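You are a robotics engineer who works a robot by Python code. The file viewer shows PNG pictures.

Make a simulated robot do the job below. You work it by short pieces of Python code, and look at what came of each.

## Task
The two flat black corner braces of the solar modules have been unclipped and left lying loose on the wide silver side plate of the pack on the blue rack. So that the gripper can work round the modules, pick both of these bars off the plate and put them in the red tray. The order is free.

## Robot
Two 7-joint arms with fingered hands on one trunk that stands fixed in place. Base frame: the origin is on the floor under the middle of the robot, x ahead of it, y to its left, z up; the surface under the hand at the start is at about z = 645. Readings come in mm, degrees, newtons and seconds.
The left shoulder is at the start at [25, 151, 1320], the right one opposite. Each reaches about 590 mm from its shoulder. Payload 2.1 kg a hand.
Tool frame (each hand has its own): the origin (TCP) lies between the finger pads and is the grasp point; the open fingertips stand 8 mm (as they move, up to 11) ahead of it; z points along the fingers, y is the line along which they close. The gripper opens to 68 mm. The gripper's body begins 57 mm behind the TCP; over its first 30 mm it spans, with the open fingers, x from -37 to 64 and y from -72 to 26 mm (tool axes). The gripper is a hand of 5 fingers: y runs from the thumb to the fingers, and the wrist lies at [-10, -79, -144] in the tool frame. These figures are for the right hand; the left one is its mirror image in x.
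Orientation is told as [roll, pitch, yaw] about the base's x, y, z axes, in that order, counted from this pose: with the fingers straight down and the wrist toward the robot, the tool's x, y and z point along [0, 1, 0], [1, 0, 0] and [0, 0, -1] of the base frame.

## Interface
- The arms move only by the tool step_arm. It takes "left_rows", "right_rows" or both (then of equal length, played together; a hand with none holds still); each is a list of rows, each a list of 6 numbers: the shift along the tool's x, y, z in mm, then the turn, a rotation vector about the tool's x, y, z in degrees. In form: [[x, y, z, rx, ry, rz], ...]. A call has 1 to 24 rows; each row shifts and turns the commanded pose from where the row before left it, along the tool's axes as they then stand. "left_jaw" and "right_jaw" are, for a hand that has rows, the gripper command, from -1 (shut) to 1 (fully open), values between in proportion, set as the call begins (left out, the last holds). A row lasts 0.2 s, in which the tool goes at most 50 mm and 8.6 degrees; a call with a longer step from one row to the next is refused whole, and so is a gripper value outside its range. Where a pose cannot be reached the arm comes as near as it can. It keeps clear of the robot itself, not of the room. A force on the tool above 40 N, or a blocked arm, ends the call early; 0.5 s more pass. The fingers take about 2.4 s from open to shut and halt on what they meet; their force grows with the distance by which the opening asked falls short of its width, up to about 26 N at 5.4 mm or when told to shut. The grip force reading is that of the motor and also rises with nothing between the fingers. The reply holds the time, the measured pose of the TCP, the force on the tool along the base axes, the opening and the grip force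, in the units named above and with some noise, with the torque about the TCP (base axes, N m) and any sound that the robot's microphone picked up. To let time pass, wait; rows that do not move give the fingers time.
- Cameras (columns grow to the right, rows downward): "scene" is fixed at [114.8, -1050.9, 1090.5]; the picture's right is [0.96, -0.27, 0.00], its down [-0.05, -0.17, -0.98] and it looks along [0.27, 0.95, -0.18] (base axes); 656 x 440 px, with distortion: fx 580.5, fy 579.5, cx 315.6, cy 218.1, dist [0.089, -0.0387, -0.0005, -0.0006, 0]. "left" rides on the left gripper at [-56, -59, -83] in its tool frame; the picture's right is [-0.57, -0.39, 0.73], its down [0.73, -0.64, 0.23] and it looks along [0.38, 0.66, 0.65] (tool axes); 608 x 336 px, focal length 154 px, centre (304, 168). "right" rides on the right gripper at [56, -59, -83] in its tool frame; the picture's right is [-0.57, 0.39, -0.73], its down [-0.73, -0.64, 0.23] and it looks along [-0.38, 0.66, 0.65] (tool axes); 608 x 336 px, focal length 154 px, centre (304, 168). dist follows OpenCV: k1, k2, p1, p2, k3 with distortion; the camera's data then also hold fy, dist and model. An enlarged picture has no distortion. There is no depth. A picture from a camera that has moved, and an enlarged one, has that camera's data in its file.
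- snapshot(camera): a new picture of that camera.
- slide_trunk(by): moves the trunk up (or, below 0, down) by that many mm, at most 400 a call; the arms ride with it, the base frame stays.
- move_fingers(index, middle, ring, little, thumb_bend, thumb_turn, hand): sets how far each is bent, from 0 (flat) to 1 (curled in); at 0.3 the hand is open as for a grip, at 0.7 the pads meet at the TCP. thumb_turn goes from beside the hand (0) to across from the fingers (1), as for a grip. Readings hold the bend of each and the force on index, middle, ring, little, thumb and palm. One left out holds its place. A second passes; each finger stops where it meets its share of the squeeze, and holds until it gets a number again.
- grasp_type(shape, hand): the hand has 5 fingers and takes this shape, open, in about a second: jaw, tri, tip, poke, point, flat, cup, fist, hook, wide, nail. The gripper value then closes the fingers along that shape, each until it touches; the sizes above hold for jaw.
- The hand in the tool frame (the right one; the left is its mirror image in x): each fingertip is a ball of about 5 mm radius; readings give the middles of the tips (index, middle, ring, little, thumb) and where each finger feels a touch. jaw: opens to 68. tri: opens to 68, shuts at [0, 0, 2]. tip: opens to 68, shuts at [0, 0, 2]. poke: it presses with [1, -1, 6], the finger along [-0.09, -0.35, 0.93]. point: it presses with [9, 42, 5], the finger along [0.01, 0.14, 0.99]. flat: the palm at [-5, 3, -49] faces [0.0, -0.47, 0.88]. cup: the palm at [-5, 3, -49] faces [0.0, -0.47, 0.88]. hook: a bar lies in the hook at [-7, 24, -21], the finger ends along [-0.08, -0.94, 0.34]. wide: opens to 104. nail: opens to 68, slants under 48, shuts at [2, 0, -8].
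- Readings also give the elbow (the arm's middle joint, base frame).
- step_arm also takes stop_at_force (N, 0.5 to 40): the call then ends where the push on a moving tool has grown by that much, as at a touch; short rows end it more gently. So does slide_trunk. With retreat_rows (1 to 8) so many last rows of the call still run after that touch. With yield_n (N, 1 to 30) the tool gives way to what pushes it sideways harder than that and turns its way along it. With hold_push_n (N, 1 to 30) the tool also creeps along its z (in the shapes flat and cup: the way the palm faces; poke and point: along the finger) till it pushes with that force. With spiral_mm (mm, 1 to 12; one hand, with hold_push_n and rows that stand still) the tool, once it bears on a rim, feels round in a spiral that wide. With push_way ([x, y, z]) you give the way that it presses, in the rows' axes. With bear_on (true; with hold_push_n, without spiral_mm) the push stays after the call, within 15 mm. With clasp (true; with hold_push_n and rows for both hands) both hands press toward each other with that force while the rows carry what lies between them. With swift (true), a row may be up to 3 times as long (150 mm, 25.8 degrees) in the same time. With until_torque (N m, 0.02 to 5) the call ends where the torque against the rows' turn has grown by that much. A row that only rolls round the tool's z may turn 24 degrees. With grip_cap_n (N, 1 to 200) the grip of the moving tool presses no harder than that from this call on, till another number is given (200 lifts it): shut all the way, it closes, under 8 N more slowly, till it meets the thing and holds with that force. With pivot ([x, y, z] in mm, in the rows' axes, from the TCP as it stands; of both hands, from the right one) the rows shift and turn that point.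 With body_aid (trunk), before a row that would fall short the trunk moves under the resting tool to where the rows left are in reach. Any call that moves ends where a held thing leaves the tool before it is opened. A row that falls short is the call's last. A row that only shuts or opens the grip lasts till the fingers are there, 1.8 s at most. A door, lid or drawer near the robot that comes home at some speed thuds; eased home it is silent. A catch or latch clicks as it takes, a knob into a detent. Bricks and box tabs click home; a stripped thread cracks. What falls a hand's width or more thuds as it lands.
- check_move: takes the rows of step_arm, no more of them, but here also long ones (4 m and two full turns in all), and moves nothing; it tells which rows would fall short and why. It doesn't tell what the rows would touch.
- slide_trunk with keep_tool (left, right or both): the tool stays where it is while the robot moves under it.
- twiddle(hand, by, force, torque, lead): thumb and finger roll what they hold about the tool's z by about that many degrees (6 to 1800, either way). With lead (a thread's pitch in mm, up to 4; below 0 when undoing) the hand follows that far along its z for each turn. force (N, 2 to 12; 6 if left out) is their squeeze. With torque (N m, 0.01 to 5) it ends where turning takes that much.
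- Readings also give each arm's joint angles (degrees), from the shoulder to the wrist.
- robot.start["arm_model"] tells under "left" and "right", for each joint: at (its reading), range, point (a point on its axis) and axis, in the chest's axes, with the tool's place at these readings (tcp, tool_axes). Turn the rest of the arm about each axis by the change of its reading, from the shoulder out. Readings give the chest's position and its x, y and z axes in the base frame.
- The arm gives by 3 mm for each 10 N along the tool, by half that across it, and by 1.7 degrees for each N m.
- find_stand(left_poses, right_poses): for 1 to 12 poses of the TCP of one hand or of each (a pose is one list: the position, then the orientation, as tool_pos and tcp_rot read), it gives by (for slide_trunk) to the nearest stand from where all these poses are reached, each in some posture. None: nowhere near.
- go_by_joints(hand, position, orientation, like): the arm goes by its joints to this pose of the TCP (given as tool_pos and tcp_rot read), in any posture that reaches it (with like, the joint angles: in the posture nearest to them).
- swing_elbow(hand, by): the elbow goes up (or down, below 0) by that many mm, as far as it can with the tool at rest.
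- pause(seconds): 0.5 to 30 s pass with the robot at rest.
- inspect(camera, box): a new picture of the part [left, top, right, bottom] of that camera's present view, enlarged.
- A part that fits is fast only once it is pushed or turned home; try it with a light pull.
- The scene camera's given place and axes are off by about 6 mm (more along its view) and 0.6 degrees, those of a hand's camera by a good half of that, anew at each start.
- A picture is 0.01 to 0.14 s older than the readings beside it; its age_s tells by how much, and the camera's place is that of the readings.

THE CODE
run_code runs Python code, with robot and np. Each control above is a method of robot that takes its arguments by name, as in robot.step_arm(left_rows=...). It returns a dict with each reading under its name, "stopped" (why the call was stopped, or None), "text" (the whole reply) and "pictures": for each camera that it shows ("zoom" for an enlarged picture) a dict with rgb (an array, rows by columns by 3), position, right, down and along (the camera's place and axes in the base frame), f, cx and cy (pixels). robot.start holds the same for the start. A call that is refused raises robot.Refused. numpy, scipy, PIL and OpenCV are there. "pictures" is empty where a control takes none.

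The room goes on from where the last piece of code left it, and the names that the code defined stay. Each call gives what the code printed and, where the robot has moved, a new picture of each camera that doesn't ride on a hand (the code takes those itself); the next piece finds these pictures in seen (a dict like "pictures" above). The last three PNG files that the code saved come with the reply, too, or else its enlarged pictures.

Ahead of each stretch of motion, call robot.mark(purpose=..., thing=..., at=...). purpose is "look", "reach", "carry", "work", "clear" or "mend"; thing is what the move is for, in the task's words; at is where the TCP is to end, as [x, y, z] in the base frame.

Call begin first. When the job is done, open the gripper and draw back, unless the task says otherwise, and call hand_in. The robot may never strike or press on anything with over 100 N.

Request:
begin()

```text
The code runs in /workdir/runs/start0.
time: 0.0
left_tool_pos: [299.5, -10.1, 1130.8]
left_tcp_rot: [0.1, 0.0, 0.0]
left_force: [-0.4, -0.4, -0.3]
left_ft_torque: [-0.03, -0.02, -0.01]
left_gripper_width: 67.5
left_grasp_force: 0.1
left_shape: jaw
left_bend: [0.3, 0.3, 0.3, 0.3, 0.3, 0.97]
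left_finger forces: [0.0, 0.0, 0.0, 0.0, 0.0, 0.1]
left_fingertips: [[-4.6, 37.8, 1.7], [7.3, 39.0, 3.3], [18.0, 39.1, 0.0], [27.6, 37.5, -13.0], [0.1, -39.1, 1.3]]
left_joint angles: [26.5, -3.5, -41.8, 122.0, -11.4, -115.0, 36.0]
left_elbow: [134.9, 121.1, 1132.6]
right_tool_pos: [107.5, -397.4, 1095.7]
right_tcp_rot: [0.0, 0.0, 0.0]
right_force: [0.1, -0.1, -0.5]
right_ft_torque: [0.02, -0.01, -0.05]
right_gripper_width: 68.0
right_grasp_force: 0.1
right_shape: jaw
right_bend: [0.3, 0.3, 0.3, 0.3, 0.3, 0.97]
right_finger forces: [0.1, 0.0, 0.0, 0.0, 0.0, 0.0]
right_fingertips: [[4.6, 37.6, 2.4], [-7.2, 38.5, 3.1], [-17.6, 38.8, 0.0], [-28.1, 37.2, -12.0], [-0.2, -39.2, 1.2]]
right_joint angles: [-40.3, 23.1, 75.6, 115.8, 76.2, -85.9, -39.3]
right_elbow: [-93.6, -257.1, 1173.2]
trunk travel left (down, up): [-559.0, 344.0]
chest position: [7.4, -2.6, 1320.5]
chest axes: [[0.9998, 0.0, -0.0217], [0.0, 1.0, 0.002], [0.0217, -0.002, 0.9998]]
at 0 s; pictures: scene
```

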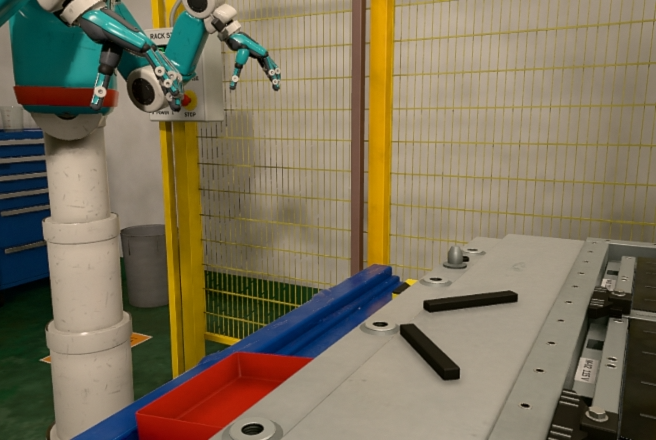

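```python
from PIL import Image
import json
print({k:v for k,v in robot.start.items() if k not in('pictures','text')})
s=robot.snapshot(camera='scene');L=robot.snapshot(camera='left');R=robot.snapshot(camera='right')
S0=s['pictures']['scene'];L0=L['pictures']['left'];R0=R['pictures']['right']
for p in (S0,L0,R0): print({k:v for k,v in p.items() if k!='rgb'})
def sv(p,n,k=2):
    im=Image.fromarray(p['rgb']); im.resize((im.width*k,im.height*k),Image.LANCZOS).save(n)
sv(S0,'s.png');sv(L0,'l.png');sv(R0,'r.png')
```

```text
{'stopped': None, 'time': 0.0, 'left_tool_pos': [299.5, -10.1, 1130.8], 'left_tcp_rot': [0.1, 0.0, 0.0], 'left_force': [-0.4, -0.4, -0.3], 'left_ft_torque': [-0.03, -0.02, -0.01], 'left_gripper_width': 67.5, 'left_grasp_force': 0.1, 'left_shape': 'jaw', 'left_bend': [0.3, 0.3, 0.3, 0.3, 0.3, 0.97], 'left_finger forces': [0.0, 0.0, 0.0, 0.0, 0.0, 0.1], 'left_fingertips': [[-4.6, 37.8, 1.7], [7.3, 39.0, 3.3], [18.0, 39.1, 0.0], [27.6, 37.5, -13.0], [0.1, -39.1, 1.3]], 'left_joint angles': [26.5, -3.5, -41.8, 122.0, -11.4, -115.0, 36.0], 'left_elbow': [134.9, 121.1, 1132.6], 'right_tool_pos': [107.5, -397.4, 1095.7], 'right_tcp_rot': [0.0, 0.0, 0.0], 'right_force': [0.1, -0.1, -0.5], 'right_ft_torque': [0.02, -0.01, -0.05], 'right_gripper_width': 68.0, 'right_grasp_force': 0.1, 'right_shape': 'jaw', 'right_bend': [0.3, 0.3, 0.3, 0.3, 0.3, 0.97], 'right_finger forces': [0.1, 0.0, 0.0, 0.0, 0.0, 0.0], 'right_fingertips': [[4.6, 37.6, 2.4], [-7.2, 38.5, 3.1], [-17.6, 38.8, 0.0], [-28.1, 37.2, -12.0], [-0.2, -39.2, 1.2]], 'right_joint angles': [-40.3, 23.1, 75.6, 115.8, 76.2, -85.9, -39.3], 'right_elbow': [-93.6, -257.1, 1173.2], 'trunk travel left (down, up)': [-559.0, 344.0], 'chest position': [7.4, -2.6, 1320.5], 'chest axes': [[0.9998, 0.0, -0.0217], [0.0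, 1.0, 0.002], [0.0217, -0.002, 0.9998]], 'arm_model': {'left': {'at': [26.54, -3.51, -41.81, 121.96, -11.37, -115.05, 36.03], 'range': [[-66.0, 170.0], [-23.0, 147.0], [-147.0, 147.0], [2.0, 144.0], [-164.0, 164.0], [-115.0, 115.0], [-172.0, 172.0]], 'point': [[18.1, 94.3, 0.0], [18.1, 153.4, -0.1], [47.4, 149.3, -58.6], [132.2, 122.8, -185.5], [170.7, 78.3, -148.9], [213.6, 5.6, -40.9], [247.7, 5.4, -84.1]], 'axis': [[0.0, -1.0, 0.002], [0.894, 0.0008, 0.4482], [-0.4473, 0.063, 0.8922], [-0.6165, -0.7444, -0.2566], [-0.313, 0.5307, -0.7877], [-0.4619, -0.8097, -0.362], [-0.6193, 0.0023, 0.7852]], 'slides': [False, False, False, False, False, False, False], 'tcp': [296.0, -4.7, -183.0], 'tool_axes': [[0.0001, 1.0, -0.0029], [0.9998, 0.0, 0.0221], [0.0221, -0.0029, -0.9998]]}, 'right': {'at': [-40.29, 23.1, 75.65, 115.81, 76.16, -85.94, -39.29], 'range': [[-66.0, 170.0], [-23.0, 147.0], [-147.0, 147.0], [2.0, 144.0], [-164.0, 164.0], [-115.0, 115.0], [-172.0, 172.0]], 'point': [[18.1, -89.1, 0.4], [18.1, -148.3, 0.5], [-20.8, -174.1, -45.5], [-100.6, -256.8, -149.4], [-67.4, -316.3, -136.6], [21.7, -402.8, -78.4], [55.7, -402.9, -121.6]], 'axis': [[0.0, -1.0, 0.002], [-0.7637, 0.0013, 0.6456], [-0.5938, -0.3937, -0.7017], [-0.6771, -0.2266, 0.7002], [0.6499, -0.6306, 0.4243], [-0.4973, -0.775, -0.39], [0.6194, -0.0023, -0.7851]], 'slides': [False, False, False, False, False, False, False], 'tcp': [104.1, -393.3, -220.5], 'tool_axes': [[0.0002, 1.0, -0.0028], [0.9998, -0.0001, 0.0221], [0.0221, -0.0028, -0.9998]]}}}
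{'position': array([  114.8, -1050.9,  1090.5]), 'right': array([ 0.9625, -0.2713,  0.    ]), 'down': array([-0.049 , -0.174 , -0.9835]), 'along': array([ 0.2668,  0.9466, -0.1808]), 'f': 580.5, 'cx': 315.6, 'cy': 218.1, 'fy': 579.5, 'dist': array([ 0.089 , -0.0387, -0.0005, -0.0006,  0.    ]), 'model': 'radial', 'age_s': 0.075}
{'position': array([ 241.7,  -64.4, 1213.1]), 'right': array([-0.3873, -0.5656, -0.728 ]), 'down': array([-0.6411,  0.7327, -0.2282]), 'along': array([ 0.6626,  0.3784, -0.6464]), 'f': 154.1, 'cx': 304.0, 'cy': 168.0, 'age_s': 0.02}
{'position': array([  50. , -342.6, 1179.3]), 'right': array([ 0.3871, -0.5671,  0.727 ]), 'down': array([-0.6407, -0.7325, -0.2301]), 'along': array([ 0.663 , -0.3767, -0.6469]), 'f': 154.1, 'cx': 304.0, 'cy': 168.0, 'age_s': 0.018}
at 0 s; pictures: s.png, l.png, r.png
```

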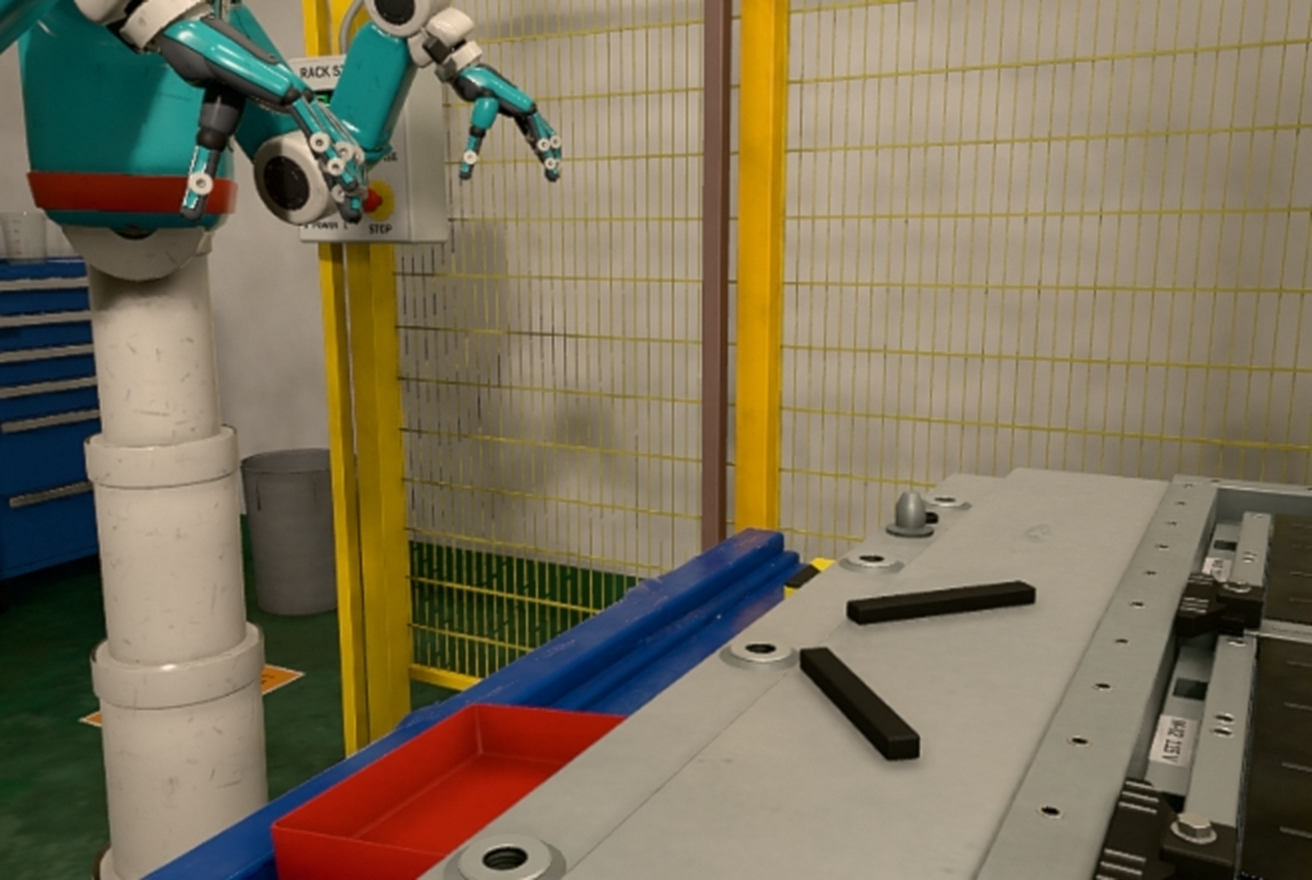

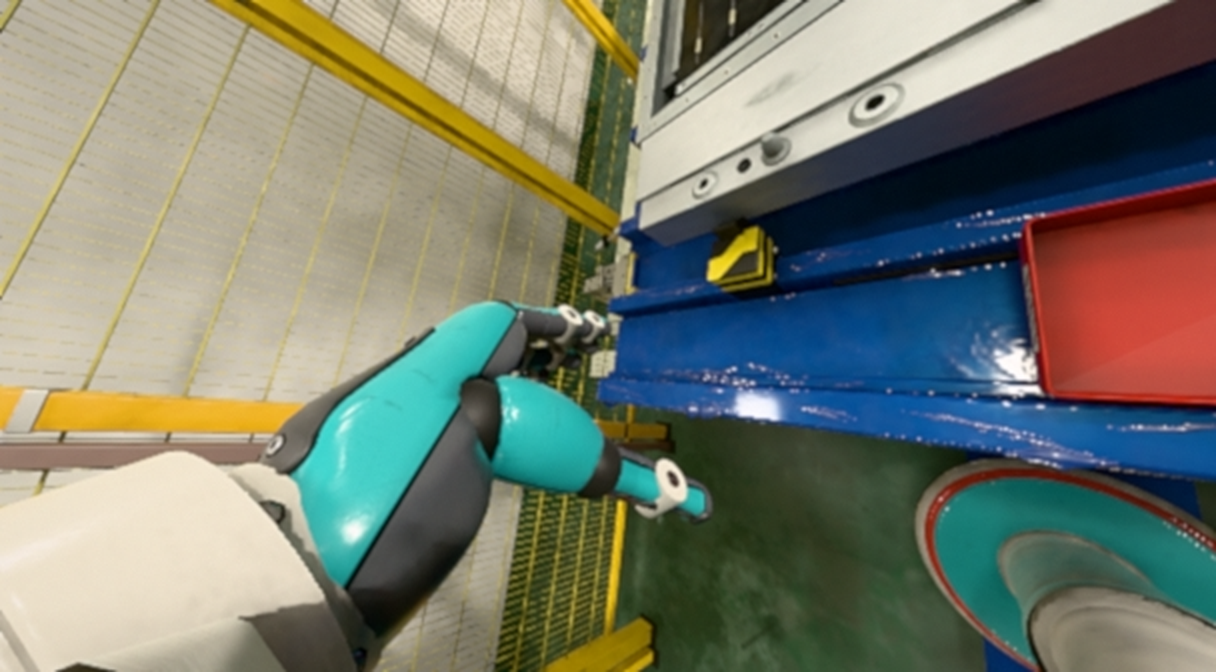

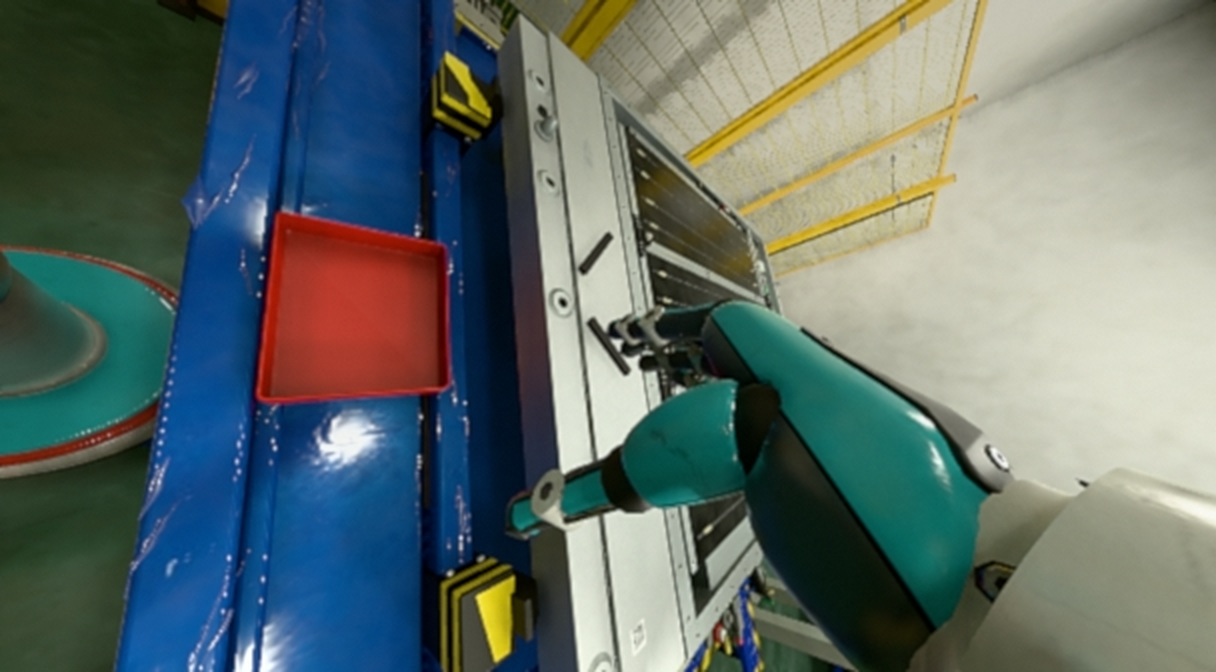

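```python
Z={}
def zoom(cam,box,name):
    r=robot.inspect(camera=cam,box=box); p=r['pictures']['zoom']; Z[name]=p
    print(name,p['rgb'].shape,{k:v for k,v in p.items() if k!='rgb'})
    Image.fromarray(p['rgb']).save(name+'.png'); return p
zoom('scene',[350,270,530,390],'zs')
zoom('right',[260,100,340,200],'zr')
zoom('scene',[120,320,330,440],'zt')
```

```text
zs (444, 656, 3) {'position': array([  114.8, -1050.9,  1090.5]), 'right': array([ 0.9625, -0.2713,  0.    ]), 'down': array([-0.049 , -0.174 , -0.9835]), 'along': array([ 0.2668,  0.9466, -0.1808]), 'f': 2140.6, 'cx': -126.1, 'cy': -188.3, 'age_s': 0.075}
zr (336, 608, 3) {'position': array([  50. , -342.6, 1179.3]), 'right': array([ 0.3871, -0.5671,  0.727 ]), 'down': array([-0.6407, -0.7325, -0.2301]), 'along': array([ 0.663 , -0.3767, -0.6469]), 'f': 517.7, 'cx': 317.4, 'cy': 228.5, 'age_s': 0.018}
zt (444, 656, 3) {'position': array([  114.8, -1050.9,  1090.5]), 'right': array([ 0.9625, -0.2713,  0.    ]), 'down': array([-0.049 , -0.174 , -0.9835]), 'along': array([ 0.2668,  0.9466, -0.1808]), 'f': 1834.1, 'cx': 610.5, 'cy': -272.5, 'age_s': 0.075}
at 0 s; pictures: zs.png, zr.png, zt.png
```

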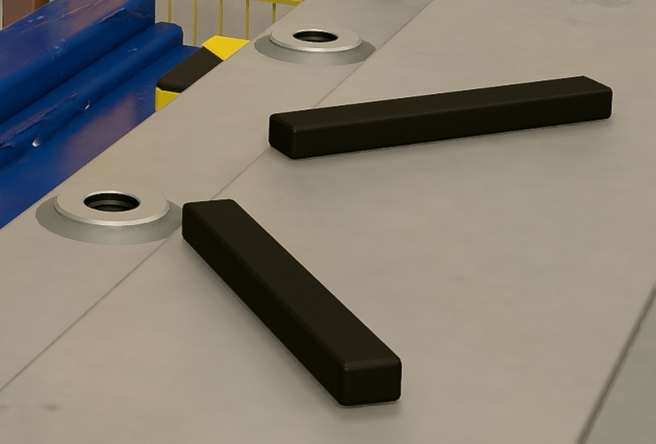

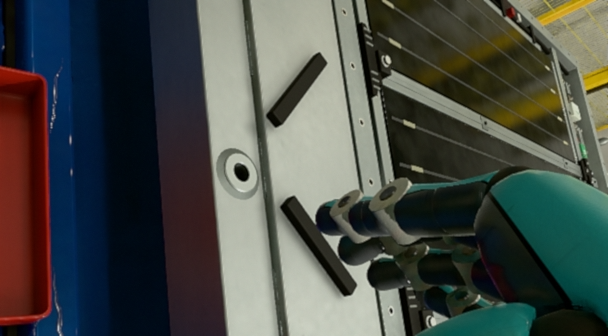

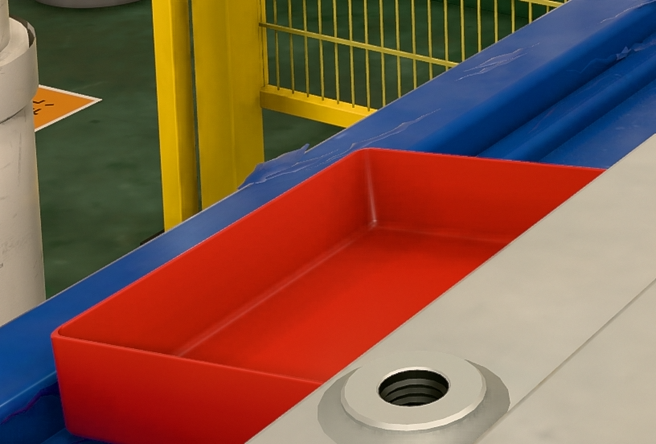

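```python
zoom('right',[270,110,330,143],'zrA')
zoom('right',[270,155,330,191],'zrB')
zoom('right',[110,90,250,215],'zrT')
for n in ('zrA','zrB','zrT'): sv(Z[n],n+'.png')
```

```text
zrA (336, 608, 3) {'position': array([  50. , -342.6, 1179.3]), 'right': array([ 0.3871, -0.5671,  0.727 ]), 'down': array([-0.6407, -0.7325, -0.2301]), 'along': array([ 0.663 , -0.3767, -0.6469]), 'f': 1561.4, 'cx': 344.5, 'cy': 588.5, 'age_s': 0.018}
zrB (336, 608, 3) {'position': array([  50. , -342.6, 1179.3]), 'right': array([ 0.3871, -0.5671,  0.727 ]), 'down': array([-0.6407, -0.7325, -0.2301]), 'along': array([ 0.663 , -0.3767, -0.6469]), 'f': 1438.1, 'cx': 341.3, 'cy': 121.3, 'age_s': 0.018}
zrT (336, 608, 3) {'position': array([  50. , -342.6, 1179.3]), 'right': array([ 0.3871, -0.5671,  0.727 ]), 'down': array([-0.6407, -0.7325, -0.2301]), 'along': array([ 0.663 , -0.3767, -0.6469]), 'f': 414.2, 'cx': 637.3, 'cy': 209.7, 'age_s': 0.018}
at 0 s; pictures: zrA.png, zrB.png, zrT.png
```

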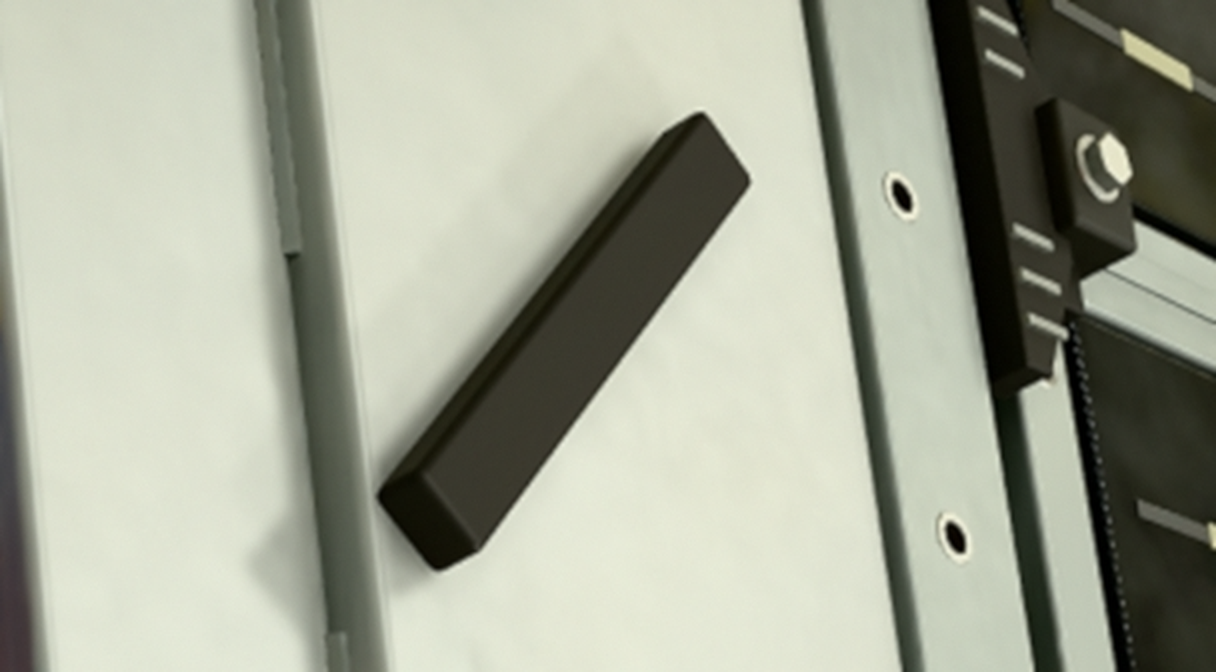

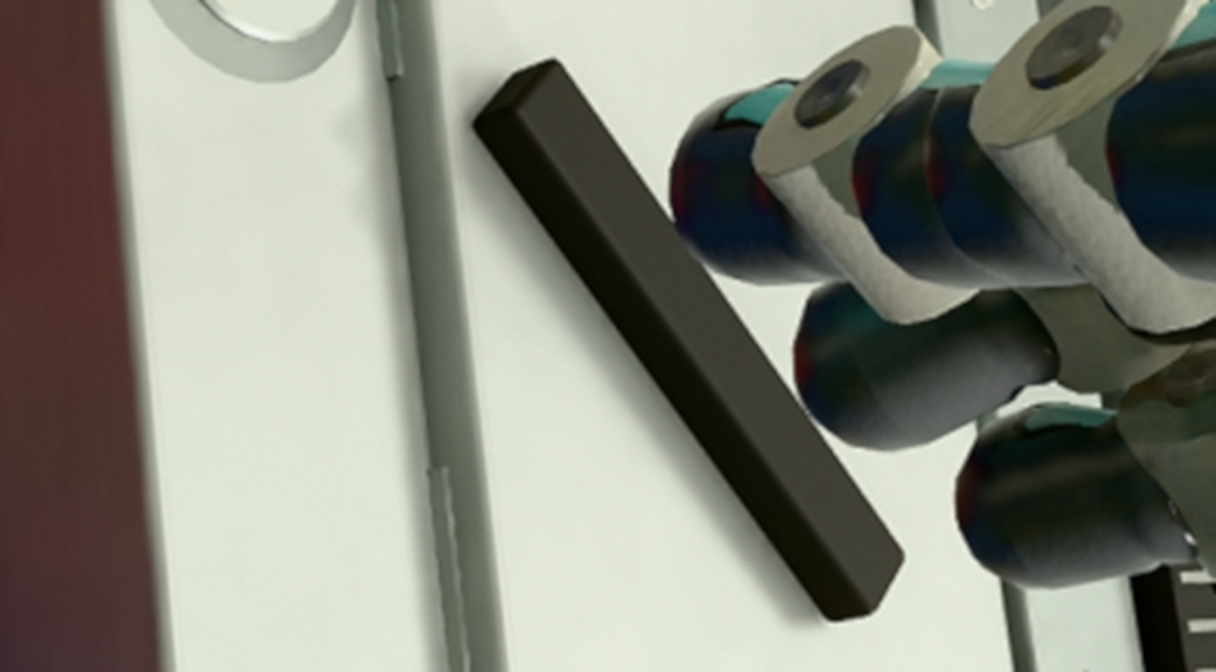

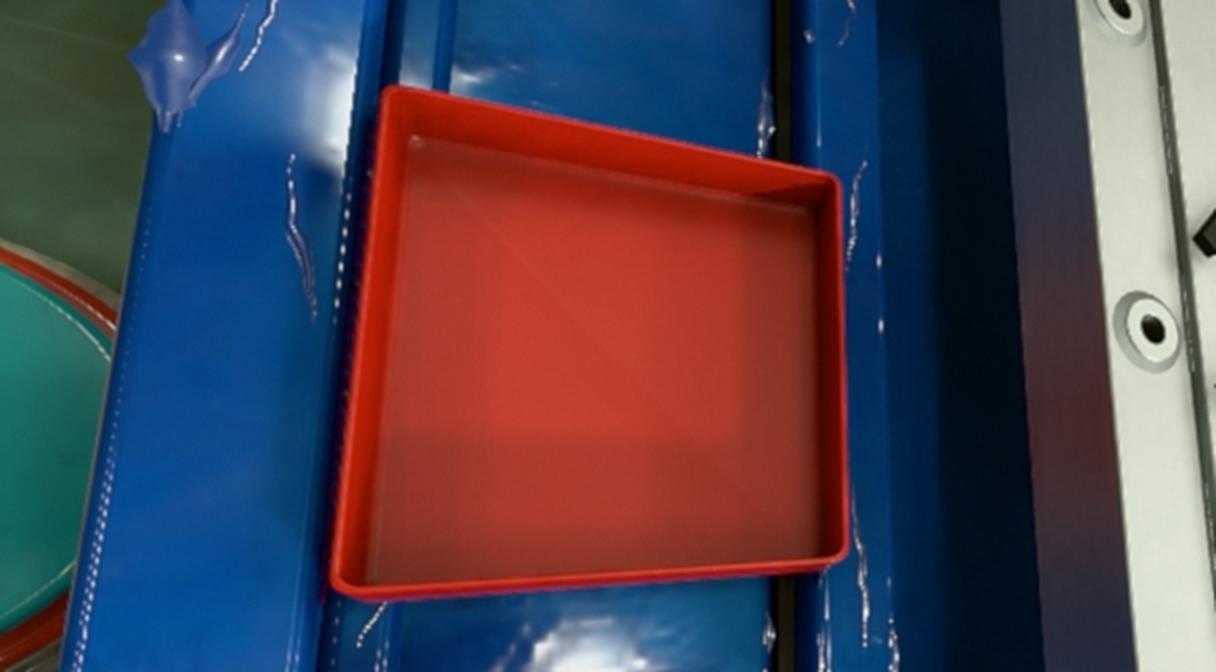

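```python
import cv2
np.set_printoptions(precision=1,suppress=True)
def ray(p,u,v):
    if 'dist' in p:
        K=np.array([[p['f'],0,p['cx']],[0,p['fy'],p['cy']],[0,0,1]])
        x,y=cv2.undistortPoints(np.array([[[u,v]]],float),K,np.array(p['dist']))[0,0]
    else: x,y=(u-p['cx'])/p['f'],(v-p['cy'])/p['f']
    d=p['along']+x*p['right']+y*p['down']; return np.array(p['position'],float),d/np.linalg.norm(d)
def tri(*rs):
    A=np.zeros((3,3));b=np.zeros(3)
    for o,d in rs:
        M=np.eye(3)-np.outer(d,d);A+=M;b+=M@o
    X=np.linalg.solve(A,b)
    return X,[round(float(np.linalg.norm(np.cross(X-o,d))),1) for o,d in rs]
def onz(r,z):
    o,d=r; return o+d*(z-o[2])/d[2]
def proj(p,X):
    d=np.array(X)-p['position']; z=d@p['along']
    return np.array([p['cx']+p['f']*(d@p['right'])/z,p['cy']+p['f']*(d@p['down'])/z])
A=[];B=[]
for a,b in [((270,114),(418,470)),((293,129),(482,548)),((584,75),(703,111)),((612,88),(752,181)),((293,159),(438,573))]:
    X,e=tri(ray(Z['zs'],*a),ray(Z['zrA'],b[0]/2,b[1]/2));A.append(X);print('A',X,e)
for a,b in [((182,203),(521,108)),((235,198),(556,59)),((342,367),(872,611)),((402,361),(906,556)),((341,406),(830,622))]:
    X,e=tri(ray(Z['zs'],*a),ray(Z['zrB'],b[0]/2,b[1]/2));B.append(X);print('B',X,e)
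for a,b in [((364,148),(388,87)),((52,335),(332,595)),((374,227),(415,140))]:
    X,e=tri(ray(Z['zt'],*a),ray(Z['zrT'],b[0]/2,b[1]/2));print('T',X,e)
print(tri(ray(Z['zt'],364,148),ray(Z['zrT'],388/2,87/2),ray(L0,1045/2,398/2)))
print(tri(ray(Z['zrT'],841/2,176/2),ray(L0,1024/2,222/2)))
print('boss',tri(ray(Z['zs'],315,36),ray(R0,548/2,182/2),ray(L0,876/2,103/2)))
print('boss',tri(ray(Z['zs'],111,201),ray(Z['zr'],241,172)))
```

```text
A [ 429.9 -421.7  858.6] [1.5, 1.5]
A [ 430.6 -437.6  858.7] [1.2, 1.2]
A [ 554.3 -416.3  859.4] [2.2, 2.2]
A [ 555.1 -431.7  859.3] [2.2, 2.2]
A [ 430.8 -437.9  848.3] [1.4, 1.4]
B [ 368.4 -489.7  859. ] [0.6, 0.6]
B [ 384.4 -490.6  858.4] [1.8, 1.8]
B [ 361.3 -602.8  857.9] [0.9, 0.9]
B [ 376.8 -604.5  858.1] [1.1, 1.1]
B [ 361.2 -603.4  847.8] [0.9, 0.9]
T [ 232.7 -155.2  703.9] [2.1, 2.1]
T [  79.7 -306.9  702.3] [2.5, 2.5]
T [ 236.8 -163.9  664.2] [0.9, 0.9]
(array([ 235.3, -149.3,  699. ]), [2.9, 4.7, 3.1])
(array([ 363.9, -276.7,  714. ]), [0.5, 0.5])
boss (array([ 514.3, -290.5,  839.7]), [3.6, 4.2, 1.3])
boss (array([ 364.7, -441.5,  841.9]), [1.4, 1.4])
at 0 s; pictures: none, as the robot has not moved
```

```python
from scipy.spatial.transform import Rotation as Rot
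T=[onz(ray(Z['zrT'],u/2,v/2),703) for u,v in [(385,85),(841,174),(850,560),(330,600)]]
print(np.array(T),np.mean(T,0))
for u,v in [(412,140),(812,210),(820,545),(372,582)]: print(onz(ray(Z['zrT'],u/2,v/2),662))
cA=np.mean(A[:4],0);cB=np.mean(B[:4],0);print(cA,cB)
R00=np.array([[0,1,0],[1,0,0],[0,0,-1]],float).T
def Rof(rpy): return Rot.from_euler('xyz',rpy,degrees=True).as_matrix()@R00
def rpyof(R): return Rot.from_matrix(R@R00.T).as_euler('xyz',degrees=True)
def fs(*poses):
    try:
        r=robot.find_stand(right_poses=[list(map(float,p)) for p in poses]); return r['text']
    except robot.Refused as e: return str(e)
print(fs([373,-547,856,0,0,-4]))
print(fs([492,-427,856,0,0,-87.5]))
print(fs([492,-427,856,0,0,92.5]))
print(fs([223,-295,672,0,0,-45]))
```

```text
[[ 230.5 -154.2  703. ]
 [ 372.8 -274.5  703. ]
 [ 210.1 -437.2  703. ]
 [  75.6 -308.2  703. ]] [ 222.3 -293.5  703. ]
[ 235.7 -162.8  662. ]
[ 366.6 -277.5  662. ]
[ 219.2 -427.1  662. ]
[  90.2 -308.6  662. ]
[ 492.5 -426.8  859. ] [ 372.7 -546.9  858.4]
by: None
by: None
by: None
by: -200.0
at 0 s; pictures: scene
```

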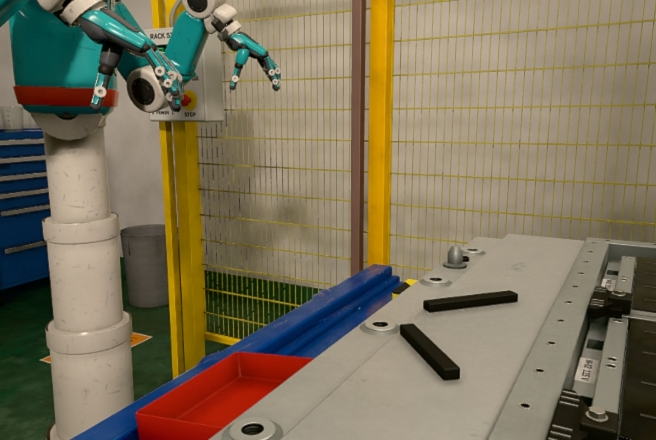

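```python
import time
def Rg(yaw,lean,pitch):
    # lean about the closing axis (tool y), pitch about the bar's axis
    Rz=Rot.from_euler('z',yaw,degrees=True).as_matrix()
    return Rz@R00@Rot.from_euler('x',-pitch,degrees=True).as_matrix()@Rot.from_euler('y',lean,degrees=True).as_matrix()
t=time.time()
for name,c,yaw,sg in (('B',cB,-4,-1),('A',cA,-87.5,1)):
    for pitch in (0,10,20):
        out=[]
        for lean in (10,20,25,30,35,40,45):
            R=Rg(yaw,sg*lean,pitch); p=np.array([c[0],c[1],856]); w=p+R@np.array([-10,-79,-144])
            out.append((lean,round(np.hypot(w[0]-25,w[1]+151)),round(w[2]),fs([*p,*rpyof(R)])))
        print(name,pitch,out,time.time()-t)
```

```text
B 0 [(10, 462, 1000, 'by: None'), (20, 444, 995, 'by: None'), (25, 435, 991, 'by: None'), (30, 426, 986, 'by: None'), (35, 418, 980, 'by: -400.0'), (40, 411, 973, 'by: -400.0'), (45, 404, 965, 'by: -400.0')] 0.8785238265991211
B 10 [(10, 448, 984, 'by: None'), (20, 429, 979, 'by: None'), (25, 420, 975, 'by: None'), (30, 412, 970, 'by: -400.0'), (35, 404, 964, 'by: -400.0'), (40, 398, 957, 'by: -400.0'), (45, 392, 950, 'by: -400.0')] 1.7378199100494385
B 20 [(10, 435, 964, 'by: None'), (20, 416, 959, 'by: -400.0'), (25, 408, 956, 'by: -400.0'), (30, 400, 951, 'by: -400.0'), (35, 393, 945, 'by: -400.0'), (40, 387, 939, 'by: -400.0'), (45, 381, 931, 'by: -400.0')] 2.5714173316955566
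A 0 [(10, 473, 996, 'by: None'), (20, 452, 988, 'by: None'), (25, 442, 982, 'by: None'), (30, 433, 976, 'by: None'), (35, 424, 968, 'by: -400.0'), (40, 416, 960, 'by: -400.0'), (45, 408, 951, 'by: -400.0')] 3.434382677078247
A 10 [(10, 463, 980, 'by: None'), (20, 442, 972, 'by: None'), (25, 432, 967, 'by: -400.0'), (30, 423, 960, 'by: -400.0'), (35, 415, 953, 'by: -400.0'), (40, 407, 945, 'by: -400.0'), (45, 401, 936, 'by: -400.0')] 4.277196168899536
A 20 [(10, 455, 961, 'by: None'), (20, 434, 953, 'by: -400.0'), (25, 424, 948, 'by: -400.0'), (30, 416, 941, 'by: -400.0'), (35, 408, 934, 'by: -400.0'), (40, 401, 927, 'by: -400.0'), (45, 394, 918, 'by: -400.0')] 5.10710072517395
at 0 s; pictures: scene
```

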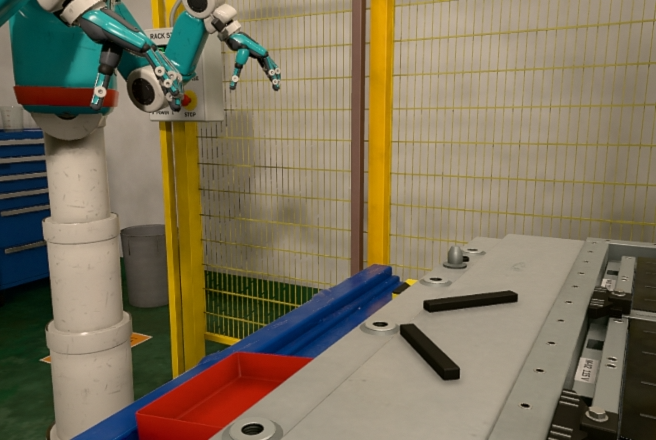

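```python
W=np.array([-10,-79,-144.])
def fsb(*poses):
    return robot.find_stand(right_poses=[list(map(float,p)) for p in poses])['by']
for az in (0,-45,-90):
  R=Rg(az,0,30)
  d=np.array([np.cos(np.radians(az)),np.sin(np.radians(az)),0])
  for z in (1320,1220,1120,1070,1020,970,920,820,720):
    lo,hi=350,750;b=None
    for i in range(8):
        m=(lo+hi)/2; w=np.array([25,-151,z])+d*m; p=w-R@W
        r=fsb([*p,*rpyof(R)])
        if r is None: hi=m
        else: lo=m;b=r
    print(az,z,round(lo),b)
```

```text
0 1320 402 0.0
0 1220 406 -100.0
0 1120 414 -200.0
0 1070 422 -300.0
0 1020 427 -400.0
0 970 436 -400.0
0 920 445 -500.0
0 820 458 -500.0
0 720 447 -500.0
-45 1320 402 0.0
-45 1220 405 -100.0
-45 1120 409 -200.0
-45 1070 414 -300.0
-45 1020 417 -300.0
-45 970 423 -400.0
-45 920 428 -400.0
-45 820 439 -500.0
-45 720 428 -500.0
-90 1320 402 0.0
-90 1220 402 -100.0
-90 1120 402 -200.0
-90 1070 398 -200.0
-90 1020 400 -300.0
-90 970 397 -300.0
-90 920 398 -400.0
-90 820 397 -500.0
-90 720 386 -500.0
at 0 s; pictures: scene
```

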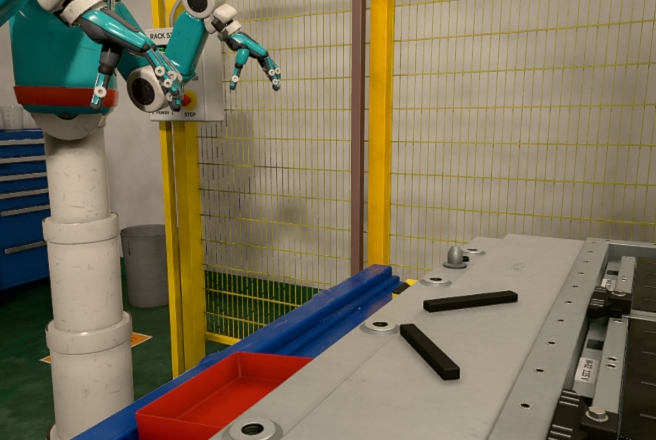

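```python
AM=robot.start['arm_model']
def fk(q,side='right'):
    m=AM[side];R=np.eye(3);t=np.zeros(3);pts=[]
    for i in range(7):
        p=np.array(m['point'][i]);a=np.array(m['axis'][i]);a=a/np.linalg.norm(a)
        pts.append(R@p+t)
        Ri=Rot.from_rotvec(a*np.radians(q[i]-m['at'][i])).as_matrix()
        t=R@(p-Ri@p)+t;R=R@Ri
    return R@np.array(m['tcp'])+t,R@np.array(m['tool_axes']).T,pts
for e in (2,10,20,30,40,50,60):
    q=list(AM['right']['at']);q[3]=e;p,R,pts=fk(q);print(e,np.linalg.norm(pts[5]-pts[1]),R.T@(pts[5]-p))
zoom('scene',[270,240,430,350],'z1');zoom('left',[280,90,460,230],'z2');zoom('right',[70,0,250,130],'z3')
for n in ('z1','z2','z3'): sv(Z[n],n+'.png')
```

```text
2 420.8768842054151 [  -9.9  -79.2 -143.9]
10 422.8754912103001 [  -9.9  -79.2 -143.9]
20 422.48086337851663 [  -9.9  -79.2 -143.9]
30 418.87588096999605 [  -9.9  -79.2 -143.9]
40 412.0881104397254 [  -9.9  -79.2 -143.9]
50 402.1694689146622 [  -9.9  -79.2 -143.9]
60 389.1958526415271 [  -9.9  -79.2 -143.9]
z1 (444, 656, 3) {'position': array([  114.8, -1050.9,  1090.5]), 'right': array([ 1. , -0.3,  0. ]), 'down': array([-0. , -0.2, -1. ]), 'along': array([ 0.3,  0.9, -0.2]), 'f': 2347.7, 'cx': 189.4, 'cy': -88.4, 'age_s': 0.075}
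z2 (336, 608, 3) {'position': array([ 241.7,  -64.4, 1213.1]), 'right': array([-0.4, -0.6, -0.7]), 'down': array([-0.6,  0.7, -0.2]), 'along': array([ 0.7,  0.4, -0.6]), 'f': 369.8, 'cx': 145.6, 'cy': 187.2, 'age_s': 0.02}
z3 (336, 608, 3) {'position': array([  50. , -342.6, 1179.3]), 'right': array([ 0.4, -0.6,  0.7]), 'down': array([-0.6, -0.7, -0.2]), 'along': array([ 0.7, -0.4, -0.6]), 'f': 398.2, 'cx': 676.2, 'cy': 434.2, 'age_s': 0.018}
at 0 s; pictures: z1.png, z2.png, z3.png
```

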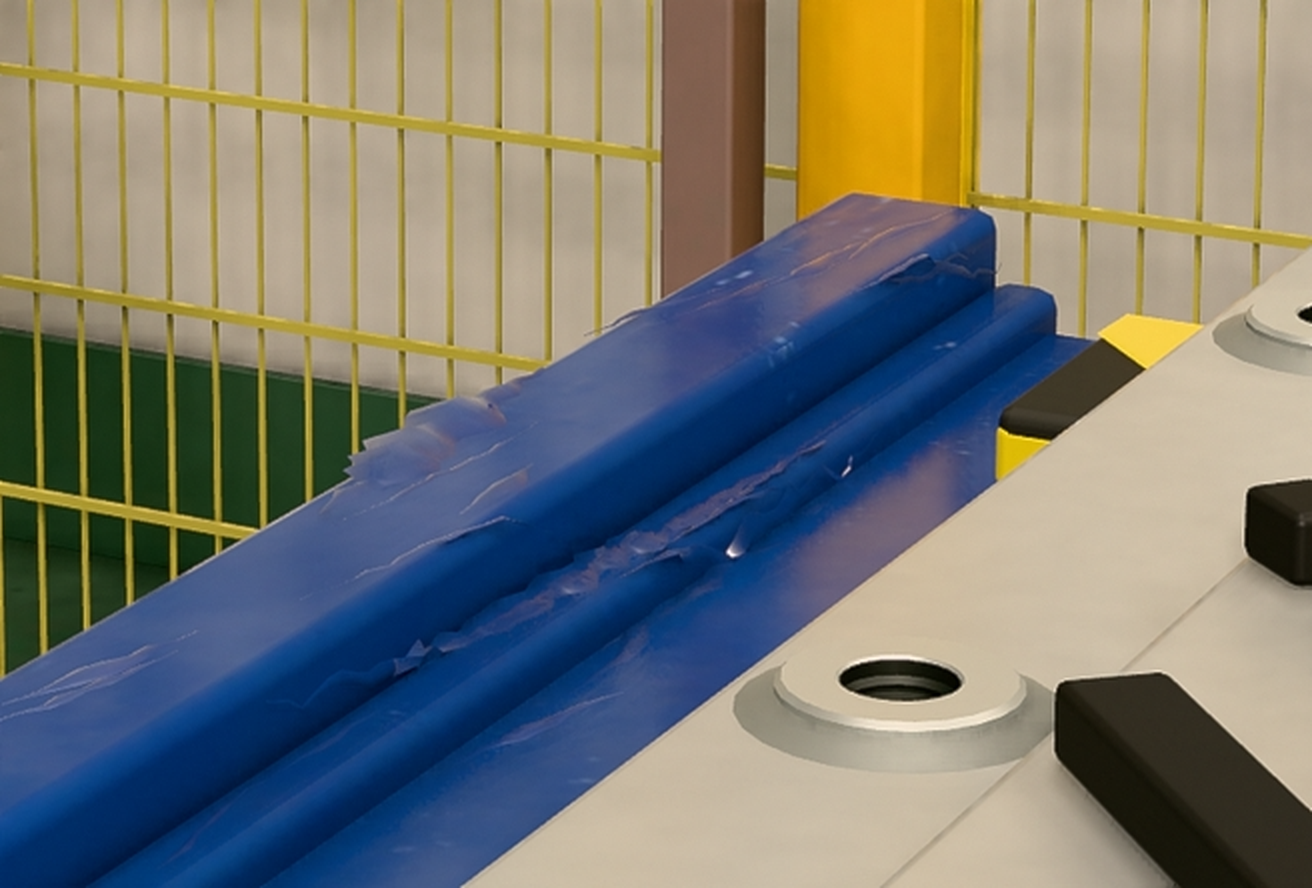

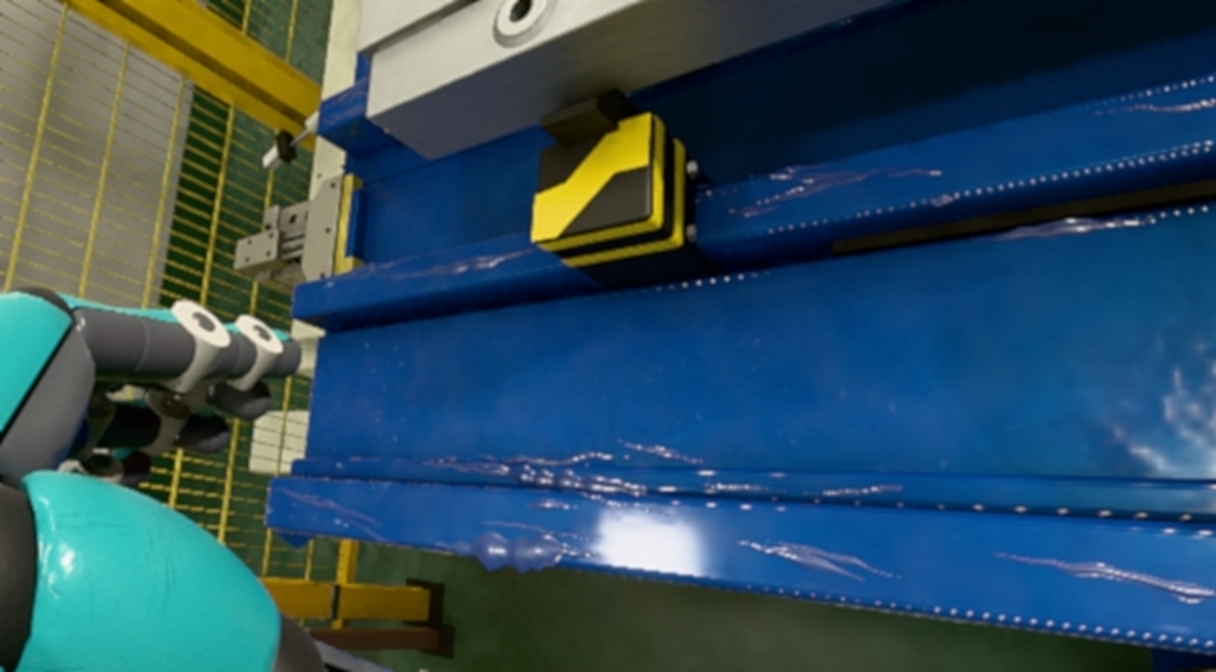

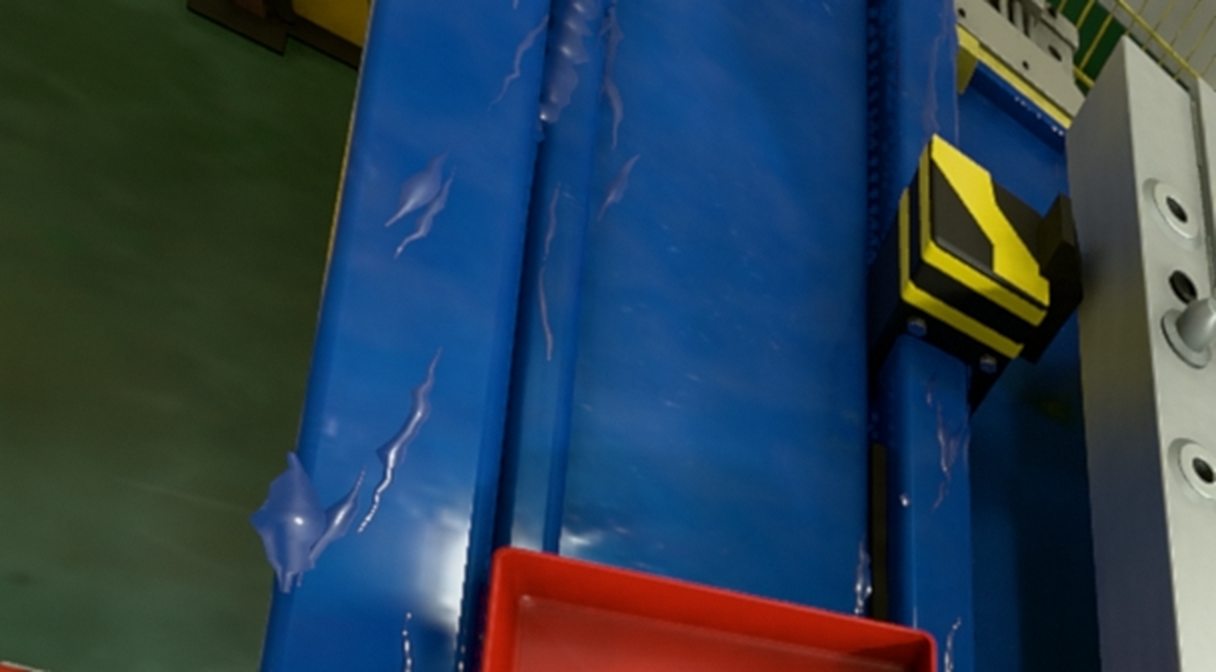

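```python
print(tri(ray(Z['z1'],852/2,194/2),ray(Z['z2'],267/2,527/2)))
print(tri(ray(Z['z1'],988/2,212/2),ray(Z['z2'],270/2,478/2)))
print(tri(ray(Z['z1'],1050/2,292/2),ray(Z['z2'],293/2,461/2)))
print(tri(ray(Z['zt'],275,160),ray(Z['z3'],285/2,520/2)))
tips=np.array([[4,13,4.5],[-7,13,5],[-18,13,2],[-28,13,-8],[0,-13,3.5]])
for name,c,yaw,sg,ax in (('B',cB,-3.7,-1,np.array([.06,1,0])),('A',cA,-87.4,1,np.array([-1,-.045,0]))):
    for pitch in (0,5,10,15,20):
        for lean in (10,15,20,25,30):
            R=Rg(yaw,sg*lean,pitch); out=[]
            for off in (0,10,20):
                p=np.array([c[0],c[1],858])+ax*off; w=p+R@W
                out.append(round(np.linalg.norm(w-np.array([58,-151,950]))))
            h=(tips@R.T)[:,2]
            print(name,pitch,lean,out,h-h.min())
```

```text
(array([676.3, 370.4, 683. ]), [3.8, 3.8])
(array([712.9, 335.8, 684.4]), [1.3, 1.3])
(array([725. , 314.7, 661.2]), [2.8, 2.8])
(array([ 190.4, -113.3,  684.7]), [2.2, 2.2])
B 0 10 [447, 439, 431] [ 0.   1.4  6.3 17.9  1.7]
B 0 15 [437, 429, 421] [ 0.   2.4  8.1 20.4  2. ]
B 0 20 [427, 419, 411] [ 0.   3.3  9.9 22.7  2.3]
B 0 25 [417, 409, 402] [ 0.   4.2 11.6 24.9  2.6]
B 0 30 [408, 400, 393] [ 0.   5.1 13.2 26.8  2.9]
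B 5 10 [439, 431, 423] [ 0.6  2.   6.9 18.4  0. ]
B 5 15 [429, 421, 413] [ 0.3  2.6  8.4 20.6  0. ]
B 5 20 [419, 411, 403] [ 0.   3.3  9.8 22.6  0. ]
B 5 25 [409, 402, 394] [ 0.   4.2 11.5 24.8  0.3]
B 5 30 [400, 393, 385] [ 0.   5.  13.1 26.7  0.6]
B 10 10 [432, 424, 416] [ 2.9  4.3  9.  20.5  0. ]
B 10 15 [422, 414, 405] [ 2.5  4.9 10.5 22.6  0. ]
B 10 20 [412, 404, 396] [ 2.2  5.5 12.  24.6  0. ]
B 10 25 [402, 394, 386] [ 2.   6.1 13.3 26.4  0. ]
B 10 30 [393, 385, 378] [ 1.7  6.7 14.7 28.1  0. ]
B 15 10 [426, 417, 409] [ 5.1  6.5 11.2 22.4  0. ]
B 15 15 [415, 407, 399] [ 4.8  7.1 12.6 24.5  0. ]
B 15 20 [405, 397, 389] [ 4.5  7.7 14.  26.4  0. ]
B 15 25 [396, 388, 380] [ 4.2  8.3 15.4 28.2  0. ]
B 15 30 [387, 379, 371] [ 4.   8.9 16.7 29.9  0. ]
B 20 10 [420, 411, 403] [ 7.3  8.6 13.2 24.1  0. ]
B 20 15 [410, 401, 393] [ 7.   9.2 14.6 26.1  0. ]
B 20 20 [400, 391, 383] [ 6.7  9.8 16.  28.   0. ]
B 20 25 [390, 382, 374] [ 6.5 10.4 17.3 29.8  0. ]
B 20 30 [382, 374, 366] [ 6.2 11.  18.6 31.4  0. ]
A 0 10 [446, 437, 428] [2.4 0.  1.  9.2 2.7]
A 0 15 [435, 426, 418] [3.3 0.  0.1 7.1 3.3]
A 0 20 [424, 416, 407] [5.2 0.9 0.  6.  4.7]
A 0 25 [414, 406, 397] [7.  1.9 0.  4.8 6.2]
A 0 30 [405, 396, 388] [8.8 2.9 0.  3.7 7.7]
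A 5 10 [439, 430, 422] [2.4 0.  1.  9.1 0.4]
A 5 15 [428, 420, 411] [3.3 0.  0.1 7.1 1. ]
A 5 20 [418, 409, 401] [5.2 0.9 0.  6.  2.5]
A 5 25 [408, 400, 391] [7.  1.9 0.  4.8 4. ]
A 5 30 [399, 390, 382] [8.8 2.9 0.  3.6 5.4]
A 10 10 [433, 425, 416] [ 4.2  1.9  2.9 10.9  0. ]
A 10 15 [423, 414, 405] [4.6 1.3 1.4 8.3 0. ]
A 10 20 [412, 404, 395] [5.1 0.9 0.  5.9 0.2]
A 10 25 [403, 394, 385] [6.9 1.9 0.  4.8 1.6]
A 10 30 [394, 385, 377] [8.7 2.9 0.  3.6 3.1]
A 15 10 [428, 419, 410] [ 6.4  4.1  5.1 13.   0. ]
A 15 15 [418, 409, 400] [ 6.8  3.6  3.6 10.5  0. ]
A 15 20 [407, 399, 390] [7.1 3.1 2.1 7.9 0. ]
A 15 25 [398, 389, 380] [7.5 2.6 0.7 5.4 0. ]
A 15 30 [389, 381, 372] [8.5 2.8 0.  3.5 0.7]
A 20 10 [424, 415, 406] [ 8.6  6.4  7.3 15.   0. ]
A 20 15 [413, 404, 395] [ 9.   5.8  5.9 12.5  0. ]
A 20 20 [403, 394, 385] [ 9.3  5.3  4.4 10.   0. ]
A 20 25 [394, 385, 376] [9.6 4.8 3.  7.6 0. ]
A 20 30 [386, 377, 368] [10.   4.4  1.7  5.1  0. ]
at 0 s; pictures: none, as the robot has not moved
```

```python
from scipy.spatial.transform import Slerp
from scipy.interpolate import BSpline
last=robot.snapshot(camera='right')
def cur(r=None):
    r=r or last; return np.array(r['right_tool_pos'],float),Rof(r['right_tcp_rot'])
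def path(p0,R0,pts,R1,n,rot=(0,1),ease=0.7):
    P=np.array([p0]+list(pts),float);k=min(2,len(P)-1)
    kn=np.r_[[0]*k,np.linspace(0,1,len(P)-k+1),[1]*k]
    C=BSpline(kn,P,k)(np.linspace(0,1,400));s=np.r_[0,np.cumsum(np.linalg.norm(np.diff(C,axis=0),axis=1))];s/=s[-1]
    t=np.linspace(0,1,n+1);u=(1-ease)*t+ease*(3*t**2-2*t**3)
    ps=np.stack([np.interp(u,s,C[:,i]) for i in range(3)],1)
    Rs=Slerp([0,1],Rot.from_matrix([R0,R1]))(np.clip((u-rot[0])/(rot[1]-rot[0]),0,1)).as_matrix()
    return ps,Rs
def rows_of(ps,Rs):
    return [[float(x) for x in np.r_[Rs[i].T@(ps[i+1]-ps[i]),Rot.from_matrix(Rs[i].T@Rs[i+1]).as_rotvec(degrees=True)]] for i in range(len(ps)-1)]
def show(r):
    global last; last=r
    for k in r:
        if k.startswith('right') or k in('stopped','time','chest position','chest axes','left_tool_pos','left_force','left_elbow') or 'sound' in k: print(k,r[k])
RB=Rg(-3.7,-20,7);gB=cB+np.array([.06,1,0])*10
p0,R0_=cur()
rows=rows_of(*path(p0,R0_,[[315,-510,1096]],RB,9))
print(robot.check_move(right_rows=rows)['text'])
print(np.linalg.norm(np.array([315,-510,1096])+RB@W-[25,-151,1320]))
```

```text
Traceback (most recent call last):
  File "code10", line 22, in <module>
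    p0,R0_=cur()
           ~~~^^
  File "code10", line 6, in cur
    r=r or last; return np.array(r['right_tool_pos'],float),Rof(r['right_tcp_rot'])
                                 ~^^^^^^^^^^^^^^^^^^
KeyError: 'right_tool_pos'
at 0 s; pictures: none, as the robot has not moved
```

```python
last=robot.start
p0,R0_=cur()
rows=rows_of(*path(p0,R0_,[[305,-500,1096]],RB,9))
print(robot.check_move(right_rows=rows)['text'])
print(np.linalg.norm(np.array([305,-500,1096])+RB@W-[25,-151,1320]),rpyof(RB))
```

```text
every row is in reach
right fingertips at the last pose, as now bent (base frame): [[342.0, -498.0, 1098.0], [342.0, -509.0, 1101.0], [340.0, -518.0, 1108.0], [336.0, -523.0, 1122.0], [265.0, -497.0, 1091.0]]
369.0476570003978 [-20.   -7.   -3.7]
at 0 s; pictures: scene
```

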